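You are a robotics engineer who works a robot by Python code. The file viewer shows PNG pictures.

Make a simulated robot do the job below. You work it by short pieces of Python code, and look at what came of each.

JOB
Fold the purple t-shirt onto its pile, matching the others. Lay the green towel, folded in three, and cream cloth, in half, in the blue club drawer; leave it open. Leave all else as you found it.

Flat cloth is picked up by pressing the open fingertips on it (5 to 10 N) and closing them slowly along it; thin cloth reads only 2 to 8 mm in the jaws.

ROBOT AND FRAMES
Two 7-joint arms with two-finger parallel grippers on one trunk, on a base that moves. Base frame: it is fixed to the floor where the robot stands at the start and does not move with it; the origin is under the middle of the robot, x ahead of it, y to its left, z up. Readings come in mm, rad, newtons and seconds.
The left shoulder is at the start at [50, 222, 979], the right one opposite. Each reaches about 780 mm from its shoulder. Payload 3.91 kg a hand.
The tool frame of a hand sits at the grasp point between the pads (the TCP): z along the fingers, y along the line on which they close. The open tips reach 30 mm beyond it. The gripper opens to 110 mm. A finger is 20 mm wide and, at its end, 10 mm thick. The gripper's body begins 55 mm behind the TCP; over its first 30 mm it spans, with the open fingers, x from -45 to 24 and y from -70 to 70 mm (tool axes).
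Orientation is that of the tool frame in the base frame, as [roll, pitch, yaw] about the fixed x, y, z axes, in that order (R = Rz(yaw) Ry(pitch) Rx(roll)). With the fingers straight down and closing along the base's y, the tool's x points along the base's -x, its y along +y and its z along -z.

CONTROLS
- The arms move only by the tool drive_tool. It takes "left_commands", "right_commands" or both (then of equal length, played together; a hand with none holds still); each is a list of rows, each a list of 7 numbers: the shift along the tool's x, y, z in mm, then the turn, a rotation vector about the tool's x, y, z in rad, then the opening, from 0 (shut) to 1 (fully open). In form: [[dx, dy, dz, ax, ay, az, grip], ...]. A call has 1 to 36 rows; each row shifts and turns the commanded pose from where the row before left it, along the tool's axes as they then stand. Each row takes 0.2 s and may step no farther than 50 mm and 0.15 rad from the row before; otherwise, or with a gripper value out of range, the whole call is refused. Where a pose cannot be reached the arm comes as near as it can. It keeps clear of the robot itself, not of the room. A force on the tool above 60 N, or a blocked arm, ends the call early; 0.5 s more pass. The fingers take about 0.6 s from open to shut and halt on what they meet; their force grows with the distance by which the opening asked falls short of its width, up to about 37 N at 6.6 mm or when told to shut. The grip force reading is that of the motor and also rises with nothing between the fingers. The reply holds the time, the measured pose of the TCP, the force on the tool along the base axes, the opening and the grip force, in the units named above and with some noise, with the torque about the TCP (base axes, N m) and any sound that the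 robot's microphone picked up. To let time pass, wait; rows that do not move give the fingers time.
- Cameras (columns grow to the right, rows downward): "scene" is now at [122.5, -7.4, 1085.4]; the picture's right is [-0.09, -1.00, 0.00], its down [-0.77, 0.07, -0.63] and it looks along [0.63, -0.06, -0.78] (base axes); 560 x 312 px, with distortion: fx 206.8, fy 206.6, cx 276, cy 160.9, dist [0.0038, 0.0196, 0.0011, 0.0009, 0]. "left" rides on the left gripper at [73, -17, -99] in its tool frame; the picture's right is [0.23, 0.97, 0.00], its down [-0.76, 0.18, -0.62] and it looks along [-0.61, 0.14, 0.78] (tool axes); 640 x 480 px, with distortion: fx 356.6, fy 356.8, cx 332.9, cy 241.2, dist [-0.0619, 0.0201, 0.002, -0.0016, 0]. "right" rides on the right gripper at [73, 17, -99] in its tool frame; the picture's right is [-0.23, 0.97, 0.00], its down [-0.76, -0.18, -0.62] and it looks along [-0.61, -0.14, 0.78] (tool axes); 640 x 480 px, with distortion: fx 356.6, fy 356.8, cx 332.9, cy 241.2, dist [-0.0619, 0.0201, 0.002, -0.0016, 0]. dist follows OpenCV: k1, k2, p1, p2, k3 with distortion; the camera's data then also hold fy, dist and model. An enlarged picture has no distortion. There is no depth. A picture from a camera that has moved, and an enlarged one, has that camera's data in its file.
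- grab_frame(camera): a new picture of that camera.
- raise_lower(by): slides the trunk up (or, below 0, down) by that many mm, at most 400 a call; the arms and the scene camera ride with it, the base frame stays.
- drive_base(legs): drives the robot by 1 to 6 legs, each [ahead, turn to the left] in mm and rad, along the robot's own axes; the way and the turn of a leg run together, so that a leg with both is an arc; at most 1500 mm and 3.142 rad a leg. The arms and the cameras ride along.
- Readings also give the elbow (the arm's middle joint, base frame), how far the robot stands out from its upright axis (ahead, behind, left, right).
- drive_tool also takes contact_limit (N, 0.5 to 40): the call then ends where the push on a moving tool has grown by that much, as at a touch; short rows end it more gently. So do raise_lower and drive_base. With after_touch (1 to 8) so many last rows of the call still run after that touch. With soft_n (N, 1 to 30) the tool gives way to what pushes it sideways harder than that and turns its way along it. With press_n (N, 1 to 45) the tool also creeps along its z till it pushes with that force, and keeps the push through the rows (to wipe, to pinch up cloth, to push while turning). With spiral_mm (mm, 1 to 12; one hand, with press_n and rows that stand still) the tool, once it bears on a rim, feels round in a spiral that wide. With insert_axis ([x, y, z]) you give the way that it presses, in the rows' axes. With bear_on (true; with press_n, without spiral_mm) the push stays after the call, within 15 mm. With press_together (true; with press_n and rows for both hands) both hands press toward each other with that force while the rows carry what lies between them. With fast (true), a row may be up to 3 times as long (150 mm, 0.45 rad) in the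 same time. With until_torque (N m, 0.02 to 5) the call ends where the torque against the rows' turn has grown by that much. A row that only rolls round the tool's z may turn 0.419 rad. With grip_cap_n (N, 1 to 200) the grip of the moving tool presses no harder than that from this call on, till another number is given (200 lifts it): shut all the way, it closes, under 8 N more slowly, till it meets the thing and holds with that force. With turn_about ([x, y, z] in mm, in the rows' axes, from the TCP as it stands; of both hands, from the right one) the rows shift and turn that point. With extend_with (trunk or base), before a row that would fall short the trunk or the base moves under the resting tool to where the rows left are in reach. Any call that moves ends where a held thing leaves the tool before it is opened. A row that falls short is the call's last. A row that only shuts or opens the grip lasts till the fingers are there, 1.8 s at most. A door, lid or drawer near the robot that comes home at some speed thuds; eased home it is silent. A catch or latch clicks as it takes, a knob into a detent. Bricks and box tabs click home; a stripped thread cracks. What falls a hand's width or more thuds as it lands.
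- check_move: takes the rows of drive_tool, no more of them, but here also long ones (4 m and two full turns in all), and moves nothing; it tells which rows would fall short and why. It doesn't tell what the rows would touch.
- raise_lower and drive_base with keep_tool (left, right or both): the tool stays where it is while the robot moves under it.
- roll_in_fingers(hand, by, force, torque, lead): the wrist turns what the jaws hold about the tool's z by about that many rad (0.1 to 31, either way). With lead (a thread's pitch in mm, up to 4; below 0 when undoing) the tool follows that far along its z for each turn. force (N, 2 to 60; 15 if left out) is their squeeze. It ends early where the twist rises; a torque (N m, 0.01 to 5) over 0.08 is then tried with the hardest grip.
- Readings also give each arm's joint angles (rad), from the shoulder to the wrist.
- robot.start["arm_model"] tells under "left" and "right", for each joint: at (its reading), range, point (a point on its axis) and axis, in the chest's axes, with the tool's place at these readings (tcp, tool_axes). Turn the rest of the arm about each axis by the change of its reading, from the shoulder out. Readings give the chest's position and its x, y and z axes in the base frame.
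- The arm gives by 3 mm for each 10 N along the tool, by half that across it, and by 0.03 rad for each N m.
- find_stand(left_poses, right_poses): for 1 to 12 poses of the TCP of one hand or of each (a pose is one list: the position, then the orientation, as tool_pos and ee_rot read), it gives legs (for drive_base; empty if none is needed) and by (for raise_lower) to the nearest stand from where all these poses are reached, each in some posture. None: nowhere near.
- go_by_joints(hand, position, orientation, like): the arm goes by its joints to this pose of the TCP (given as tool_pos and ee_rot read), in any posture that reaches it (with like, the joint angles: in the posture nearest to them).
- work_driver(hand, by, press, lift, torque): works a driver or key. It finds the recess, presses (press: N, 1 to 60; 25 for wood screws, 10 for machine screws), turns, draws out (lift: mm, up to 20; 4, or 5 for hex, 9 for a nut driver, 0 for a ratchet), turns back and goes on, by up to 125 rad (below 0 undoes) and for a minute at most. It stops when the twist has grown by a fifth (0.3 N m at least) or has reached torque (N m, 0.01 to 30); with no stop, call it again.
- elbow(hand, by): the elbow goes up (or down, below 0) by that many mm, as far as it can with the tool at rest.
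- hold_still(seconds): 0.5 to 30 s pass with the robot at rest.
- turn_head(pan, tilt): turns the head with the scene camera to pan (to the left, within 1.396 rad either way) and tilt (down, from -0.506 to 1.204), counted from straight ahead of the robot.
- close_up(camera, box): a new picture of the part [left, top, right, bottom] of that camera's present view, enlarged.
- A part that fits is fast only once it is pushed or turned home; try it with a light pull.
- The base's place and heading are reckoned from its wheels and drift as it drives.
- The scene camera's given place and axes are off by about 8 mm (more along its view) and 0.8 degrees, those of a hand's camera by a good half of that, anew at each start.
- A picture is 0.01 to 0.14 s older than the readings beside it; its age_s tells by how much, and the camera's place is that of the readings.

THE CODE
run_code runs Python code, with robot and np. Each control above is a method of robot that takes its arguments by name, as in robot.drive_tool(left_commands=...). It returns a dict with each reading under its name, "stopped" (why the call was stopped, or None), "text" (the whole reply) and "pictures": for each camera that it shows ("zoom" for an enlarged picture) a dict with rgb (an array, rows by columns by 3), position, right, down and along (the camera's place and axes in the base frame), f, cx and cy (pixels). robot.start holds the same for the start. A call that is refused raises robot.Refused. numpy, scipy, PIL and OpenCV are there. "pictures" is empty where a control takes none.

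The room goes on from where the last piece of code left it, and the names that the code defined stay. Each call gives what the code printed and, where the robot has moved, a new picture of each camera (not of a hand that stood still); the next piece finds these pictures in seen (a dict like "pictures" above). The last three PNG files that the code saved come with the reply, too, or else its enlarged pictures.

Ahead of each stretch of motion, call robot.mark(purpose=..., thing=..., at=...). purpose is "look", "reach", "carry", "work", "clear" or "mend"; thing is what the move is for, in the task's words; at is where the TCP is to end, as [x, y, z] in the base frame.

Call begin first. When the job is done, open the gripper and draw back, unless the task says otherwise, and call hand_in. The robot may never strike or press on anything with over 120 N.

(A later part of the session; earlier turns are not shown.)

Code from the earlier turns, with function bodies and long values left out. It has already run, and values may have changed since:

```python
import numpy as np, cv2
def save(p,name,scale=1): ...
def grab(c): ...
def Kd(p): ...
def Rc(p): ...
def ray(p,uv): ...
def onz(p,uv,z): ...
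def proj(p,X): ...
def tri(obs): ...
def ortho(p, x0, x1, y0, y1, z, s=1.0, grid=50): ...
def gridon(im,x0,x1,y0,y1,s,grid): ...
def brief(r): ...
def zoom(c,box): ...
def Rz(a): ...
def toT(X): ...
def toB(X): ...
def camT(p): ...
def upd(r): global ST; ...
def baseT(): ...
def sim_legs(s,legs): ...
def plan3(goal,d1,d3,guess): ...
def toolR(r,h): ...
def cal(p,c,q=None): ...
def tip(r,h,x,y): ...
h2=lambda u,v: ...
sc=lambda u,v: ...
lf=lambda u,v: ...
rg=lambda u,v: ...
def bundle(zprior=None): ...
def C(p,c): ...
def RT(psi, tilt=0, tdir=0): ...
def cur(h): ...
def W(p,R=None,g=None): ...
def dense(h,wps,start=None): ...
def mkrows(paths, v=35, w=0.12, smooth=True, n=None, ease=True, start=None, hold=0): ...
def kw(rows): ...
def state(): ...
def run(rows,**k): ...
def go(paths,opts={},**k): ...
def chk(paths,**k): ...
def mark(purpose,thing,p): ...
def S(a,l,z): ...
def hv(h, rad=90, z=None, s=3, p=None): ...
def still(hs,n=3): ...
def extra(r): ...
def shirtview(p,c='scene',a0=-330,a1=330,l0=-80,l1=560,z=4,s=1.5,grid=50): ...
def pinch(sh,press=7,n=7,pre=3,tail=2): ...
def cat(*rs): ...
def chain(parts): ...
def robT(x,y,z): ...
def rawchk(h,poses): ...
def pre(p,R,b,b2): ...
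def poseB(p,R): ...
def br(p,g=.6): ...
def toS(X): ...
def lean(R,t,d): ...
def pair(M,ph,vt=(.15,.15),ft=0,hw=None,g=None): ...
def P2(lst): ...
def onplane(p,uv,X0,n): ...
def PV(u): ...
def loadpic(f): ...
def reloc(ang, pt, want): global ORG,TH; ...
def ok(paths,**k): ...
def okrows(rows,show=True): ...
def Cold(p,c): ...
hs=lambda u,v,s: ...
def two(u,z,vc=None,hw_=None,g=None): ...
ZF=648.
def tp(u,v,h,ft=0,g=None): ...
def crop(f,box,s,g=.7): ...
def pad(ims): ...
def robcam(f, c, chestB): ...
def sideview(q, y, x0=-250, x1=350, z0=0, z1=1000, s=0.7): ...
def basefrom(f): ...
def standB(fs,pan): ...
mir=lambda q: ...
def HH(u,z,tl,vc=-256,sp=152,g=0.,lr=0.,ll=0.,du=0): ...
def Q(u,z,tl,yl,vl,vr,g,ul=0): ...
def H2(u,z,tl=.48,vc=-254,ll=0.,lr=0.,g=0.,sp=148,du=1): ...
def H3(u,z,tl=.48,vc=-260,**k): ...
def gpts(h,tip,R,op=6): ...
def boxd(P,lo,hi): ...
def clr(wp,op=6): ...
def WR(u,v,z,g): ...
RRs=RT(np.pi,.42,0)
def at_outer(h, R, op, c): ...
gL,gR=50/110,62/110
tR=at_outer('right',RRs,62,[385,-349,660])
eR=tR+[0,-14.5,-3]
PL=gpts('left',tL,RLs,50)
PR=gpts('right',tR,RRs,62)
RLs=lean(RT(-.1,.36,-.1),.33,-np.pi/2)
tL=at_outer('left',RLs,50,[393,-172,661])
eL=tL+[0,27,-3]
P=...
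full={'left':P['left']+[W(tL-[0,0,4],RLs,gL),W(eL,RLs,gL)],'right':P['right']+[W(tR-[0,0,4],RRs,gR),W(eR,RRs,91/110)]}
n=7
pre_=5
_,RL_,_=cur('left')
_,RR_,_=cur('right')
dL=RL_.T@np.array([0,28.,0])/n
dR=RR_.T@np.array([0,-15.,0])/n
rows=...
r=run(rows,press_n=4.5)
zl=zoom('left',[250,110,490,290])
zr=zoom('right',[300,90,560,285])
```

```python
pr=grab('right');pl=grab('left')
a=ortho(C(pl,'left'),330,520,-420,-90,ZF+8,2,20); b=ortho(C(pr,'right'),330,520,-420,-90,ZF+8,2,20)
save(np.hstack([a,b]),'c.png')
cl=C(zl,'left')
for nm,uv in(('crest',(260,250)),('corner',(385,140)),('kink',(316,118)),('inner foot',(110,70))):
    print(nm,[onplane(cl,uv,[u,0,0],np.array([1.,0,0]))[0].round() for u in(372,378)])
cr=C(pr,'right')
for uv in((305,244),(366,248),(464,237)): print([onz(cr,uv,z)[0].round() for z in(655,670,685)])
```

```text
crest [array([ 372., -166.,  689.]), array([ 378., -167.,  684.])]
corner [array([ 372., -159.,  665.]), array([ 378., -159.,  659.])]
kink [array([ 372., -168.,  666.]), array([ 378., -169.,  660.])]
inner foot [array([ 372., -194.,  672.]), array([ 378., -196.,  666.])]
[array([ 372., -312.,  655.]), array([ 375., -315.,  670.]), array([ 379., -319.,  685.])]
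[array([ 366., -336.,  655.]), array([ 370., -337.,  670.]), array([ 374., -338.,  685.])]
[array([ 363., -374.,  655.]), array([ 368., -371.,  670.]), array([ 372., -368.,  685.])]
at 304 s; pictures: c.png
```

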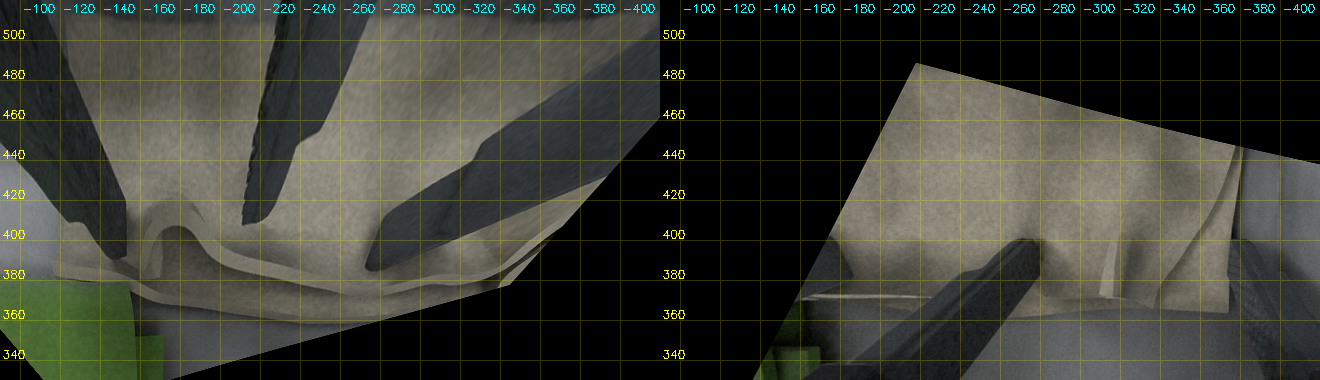

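```python
RLq=lean(RT(-.05,.44,-.05),.1,-np.pi/2); RRq=lean(RT(np.pi,.44,0),.08,-np.pi/2)
RLh=lean(RT(-.05,.40,-.05),.0,-np.pi/2); RRh=lean(RT(np.pi,.40,0),.2,-np.pi/2)
s1={'left':[W([394,-175,678],RLs,.42),W([386,-168,678],RLq,.3)],'right':[W([391,-326,670],RRs,.7),W([386,-320,677],RRq,.4)]}
s2={'left':[W([386,-168,677],RLq,0)],'right':[W([386,-320,677],RRq,0)]}
s3={'left':[W([397,-165,710],RLh,0)],'right':[W([397,-328,710],RRh,0)]}
full={h:s1[h]+s2[h]+s3[h] for h in s1}
print(clr({h:s3[h][0] for h in s3},70))
if ok(full):
    mark('mend','cream cloth',[397,-246,710])
    r=run(chain([(s1,dict(n=4,ease=False)),(s2,dict(n=3,ease=False,hold=2)),(s3,dict(v=10))])); print(r['stopped']); state()
    zl=zoom('left',[230,60,450,225]); zr=zoom('right',[230,100,460,270])
    save(np.hstack([zl['rgb'],zr['rgb']]),'a.png')
```

```text
[ 49. 171.  72.  51.  25. 118.]
None
L tip [ 398.1 -163.7  707.6] z-axis [ 0.38 -0.02 -0.92] psi -0.05 open 4.0 gripF 37.2 F [-2.1 -4.2 -1.4] q [0.913, -0.262, -1.761, 0.602, 0.721, -1.028, 1.587] elb [ 254.   81. 1057.]
R tip [ 397.4 -327.2  709.2] z-axis [ 0.39 -0.18 -0.9 ] psi -3.06 open 6.1 gripF 4.4 F [-0.2  3.5 -1.6] q [1.173, 0.408, -2.131, 1.077, -2.243, 0.569, 0.888] elb [ 120. -350. 1114.]
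base [-42.631  64.418  -0.372] chest z 1232.2 t 313.0
at 313 s; pictures: scene, right, left, a.png
```

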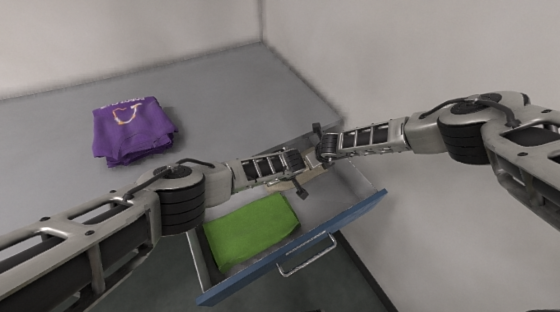

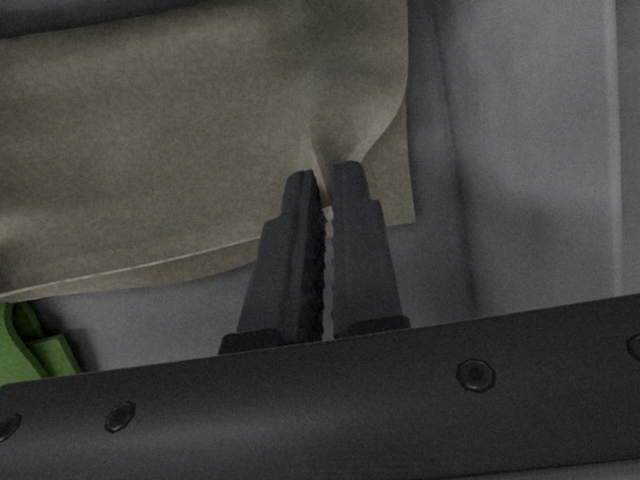

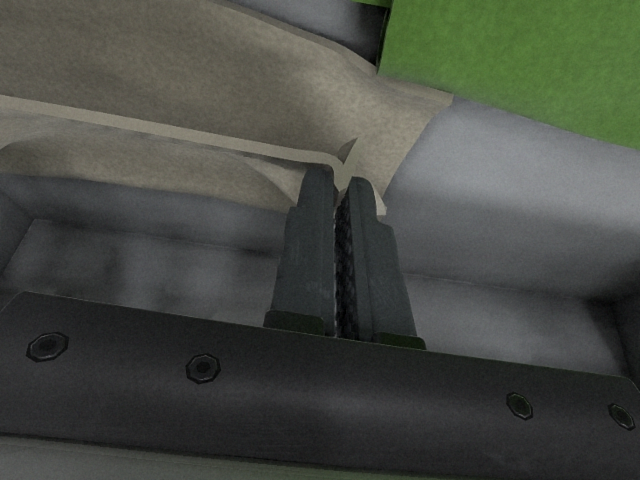

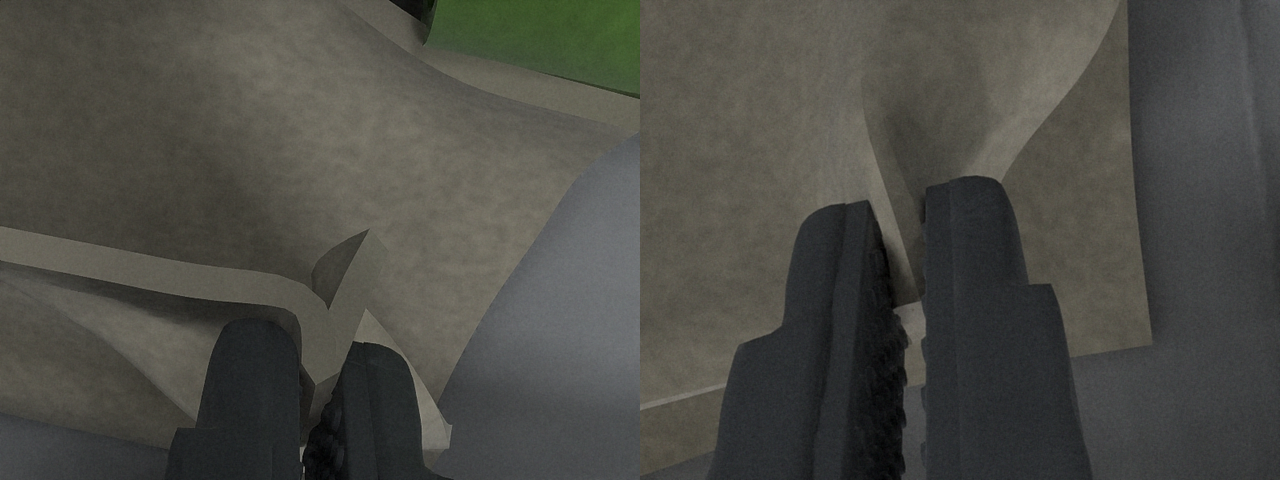

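```python
mark('clear','cream cloth',[397,-246,712])
r=run({h:[[0,0,0,0,0,0,.6]]*4 for h in('left','right')}); print(r['stopped']); state()
pr=grab('right');pl=grab('left')
a=ortho(C(pl,'left'),330,520,-420,-90,ZF+8,2,20); b=ortho(C(pr,'right'),330,520,-420,-90,ZF+8,2,20)
save(np.hstack([a,b]),'a.png')
```

```text
> left_mean force: [-0.84, -0.25, -0.92]
   > right_mean force: [-0.64, 0.9, -0.22]
None
L tip [ 398.3 -162.4  706.5] z-axis [ 0.39 -0.01 -0.92] psi -0.05 open 65.9 gripF 0.1 F [-0.6  0.8 -1.3] q [0.909, -0.269, -1.763, 0.588, 0.716, -1.031, 1.587] elb [ 252.   80. 1056.]
R tip [ 397.3 -329.2  708.8] z-axis [ 0.39 -0.18 -0.9 ] psi -3.06 open 65.5 gripF 0.1 F [-0.6  0.2  0.3] q [1.171, 0.408, -2.129, 1.072, -2.239, 0.567, 0.885] elb [ 120. -350. 1114.]
base [-42.631  64.418  -0.372] chest z 1232.2 t 314.5
at 315 s; pictures: scene, right, left, a.png
```

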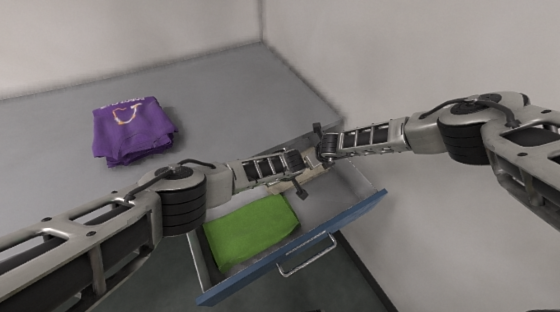

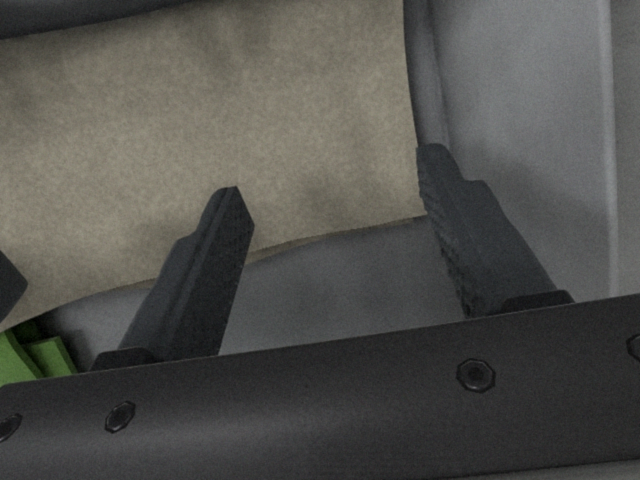

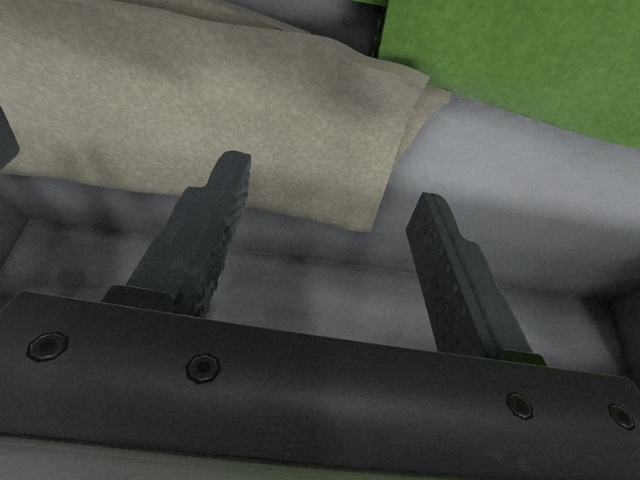

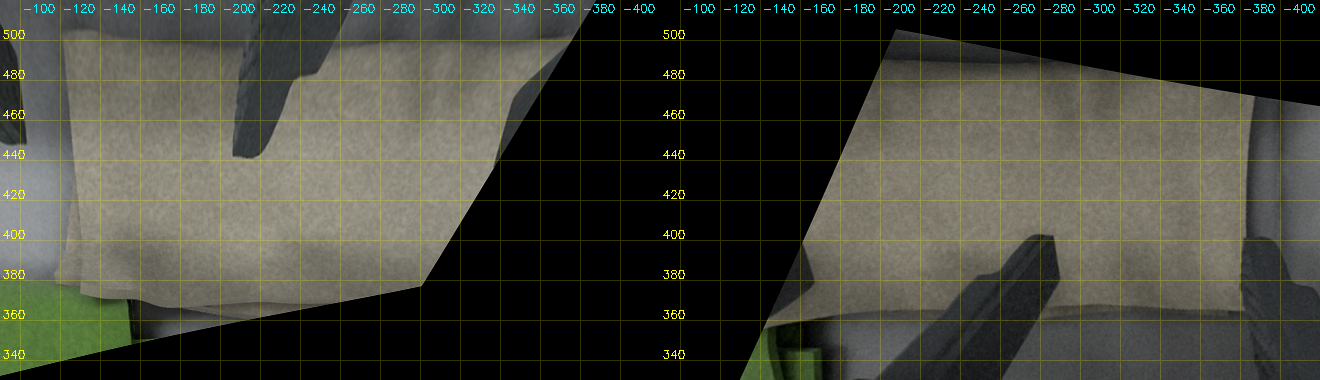

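```python
P={'left':[W([384,-150,770],RLh,.6),W([372,-70,880],RT(-.15,.3,-.15),.6),W([360,130,950],RT(-.3,.25,-.3),.6)],
   'right':[W([384,-326,770],RRh,.6),W([378,-322,860],RT(np.pi,.35,0),.6),W([385,-325,930],RT(np.pi,.3,0),.6)]}
for i in range(2): print(clr({h:P[h][i] for h in P},66))
if ok(P):
    mark('clear','cream cloth',[372,-100,940])
    r=go(P,v=34); print(r['stopped']); state()
    if not r['stopped']:
        mark('clear','blue club drawer',[270,-60,940])
        r=robot.drive_base(legs=[[-110,0]]); upd(r); print(r['stopped']); print(r['text'][:500]); state()
```

```text
[ 62. 201.  88.  64.  37. 129.]
[108. 314. 195.  94. 104. 193.]
None
L tip [361.5 130.4 950.4] z-axis [ 0.23 -0.08 -0.97] psi -0.30 open 65.9 gripF 0.1 F [-1.8 -0.2 -0.2] q [1.321, 1.093, -1.597, 2.365, 1.068, -1.426, 1.388] elb [ 316.  434. 1195.]
R tip [ 385.3 -324.2  930. ] z-axis [ 0.29 -0.   -0.96] psi -3.14 open 65.5 gripF 0.0 F [-0.5  1.1 -0.4] q [1.649, 0.738, -1.995, 1.578, -1.667, 0.934, 0.511] elb [  69. -421. 1243.]
base [-42.631  64.418  -0.372] chest z 1233.1 t 317.9
None
t: 319.4
left_tool_pos: [328.3, 243.7, 979.4]
left_ee_rot: [-3.138, 0.25, 3.129]
left_contact_force: [-3.0, -1.6, -0.8]
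left_moment: [0.25, -0.66, 0.14]
left_opening: 65.9
left_finger_force: 0.1
left_joint angles: [1.323, 1.089, -1.597, 2.363, 1.068, -1.429, 1.389]
left_elbow: [207.0, 522.0, 1194.0]
right_tool_pos: [479.2, -187.9, 958.9]
right_ee_rot: [3.14, -0.3, 0.293]
right_contact_force: [0.1, 0.9, -0.1]
right_moment: [-0.1, 0.06, -0.09]
right_opening: 65.5
right_finger_force: 0.1
right_join
L tip [259.4 170.9 950.3] z-axis [ 0.24 -0.08 -0.97] psi -0.30 open 65.9 gripF 0.1 F [-3.3 -0.7 -0.8] q [1.323, 1.089, -1.597, 2.363, 1.068, -1.429, 1.389] elb [ 215.  475. 1194.]
R tip [ 283.3 -283.5  930.2] z-axis [ 0.3  -0.   -0.96] psi -3.14 open 65.5 gripF 0.1 F [ 0.4  0.8 -0.1] q [1.649, 0.738, -1.995, 1.578, -1.669, 0.934, 0.513] elb [ -33. -380. 1243.]
base [-143.772  104.288   -0.372] chest z 1233.2 t 319.4
at 319 s; pictures: scene, right, left
```

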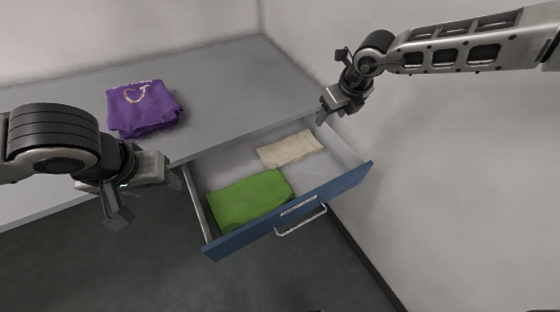

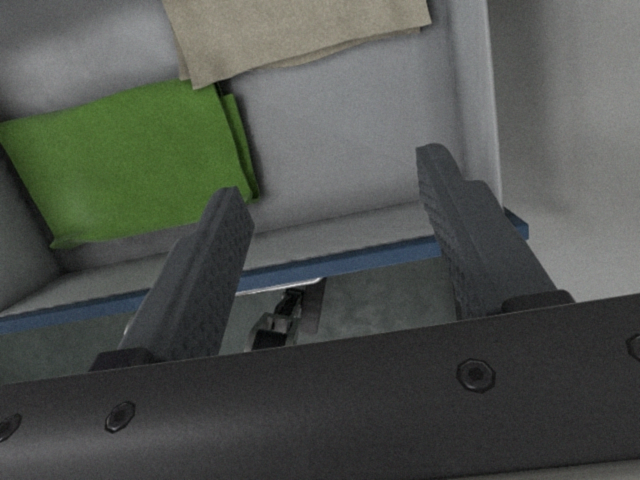

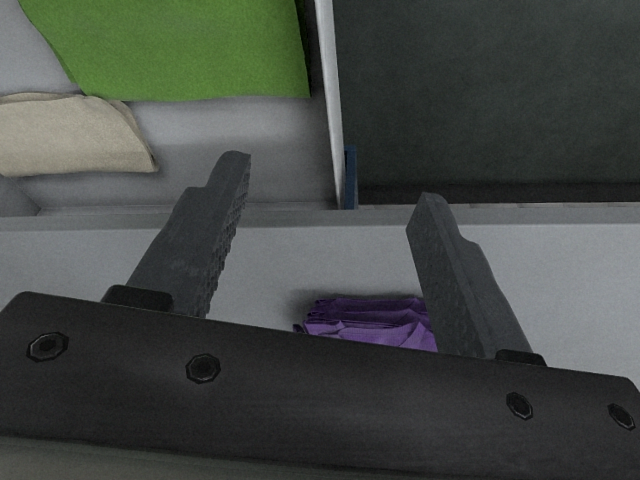

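```python
z1=zoom('scene',[180,110,390,265]); z2=zoom('scene',[85,65,205,150])
save(z1['rgb'],'a.png',2); save(z2['rgb'],'b.png',2)
save(ortho(C(z1,'scene'),150,560,-430,170,ZF+10,1.8,50),'c.png')
```

```text
at 319 s; pictures: a.png, b.png, c.png
```

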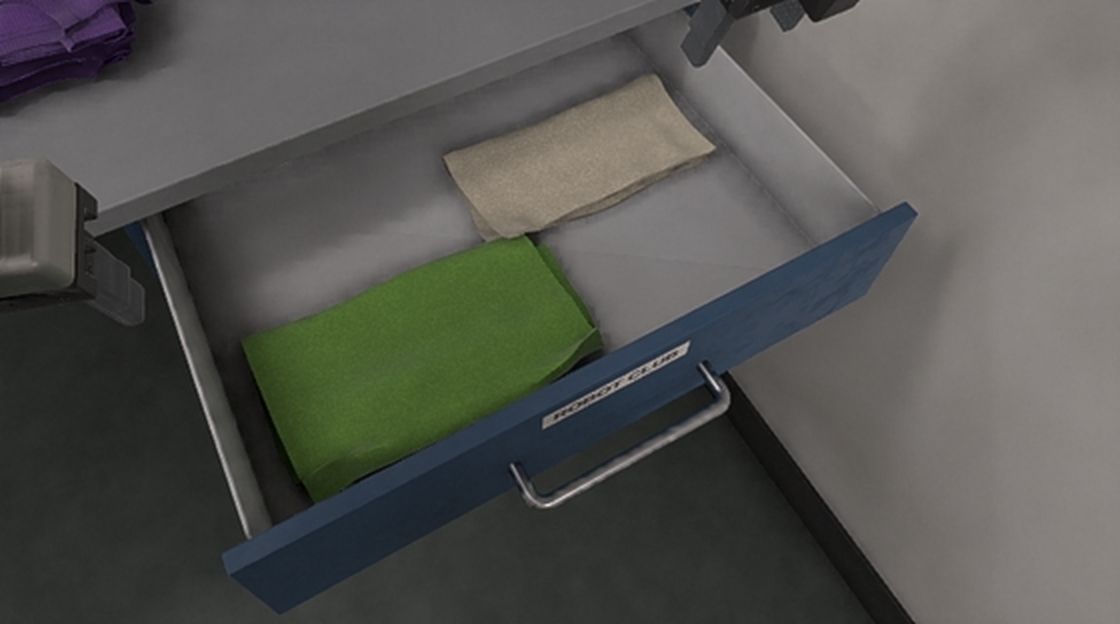

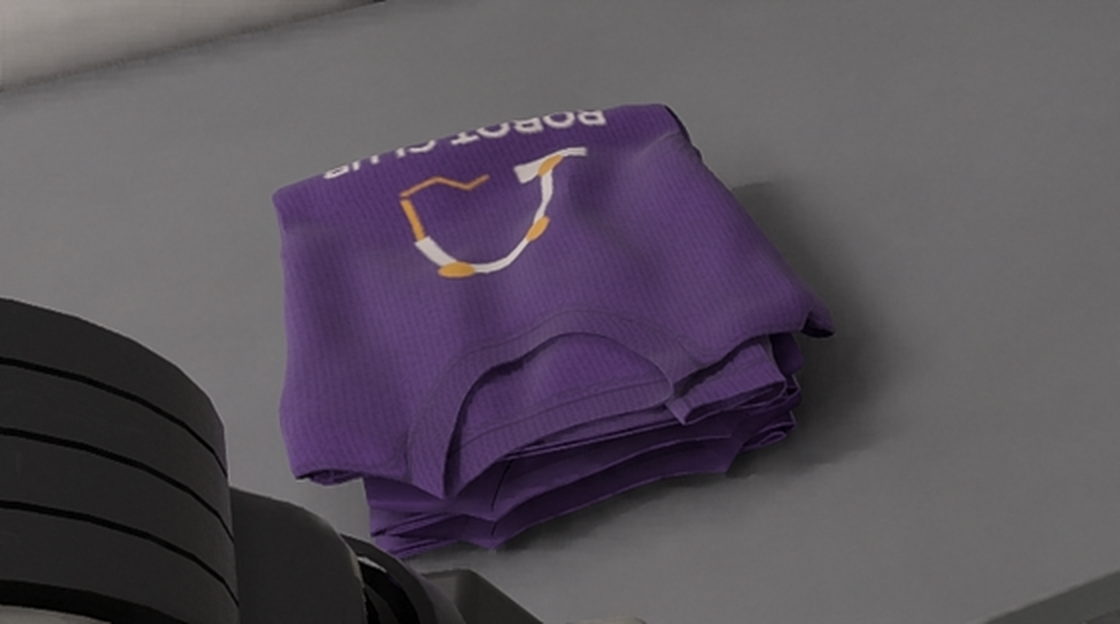

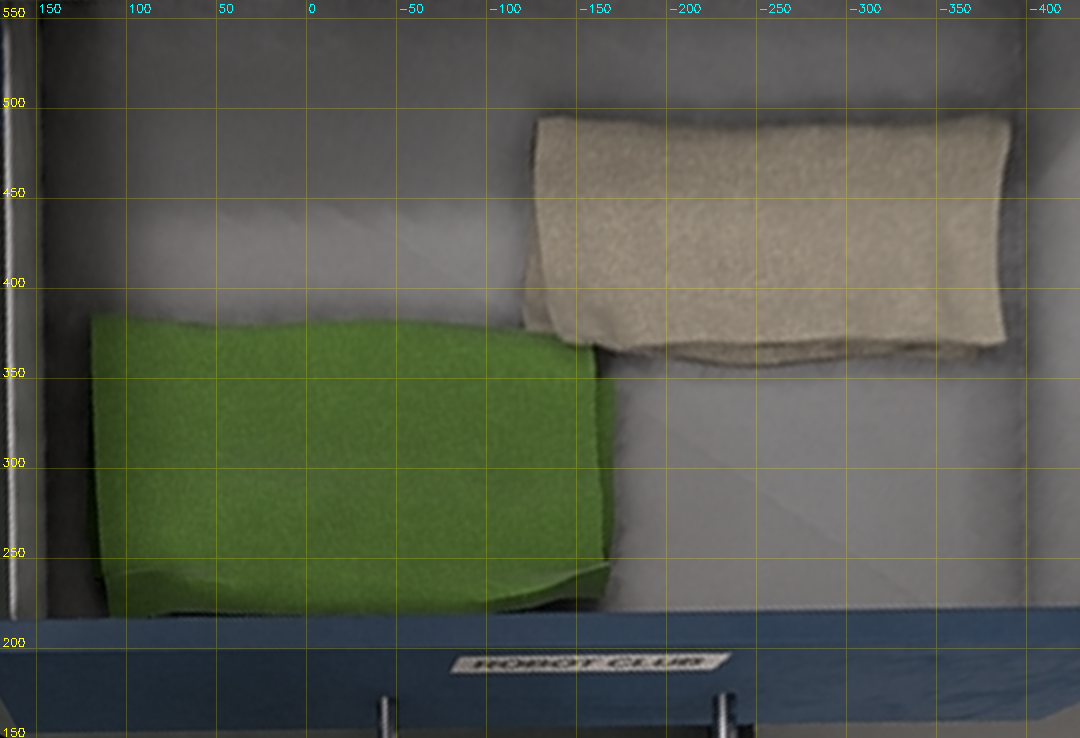

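Request:
hand_in()

```text
Handed in.
```

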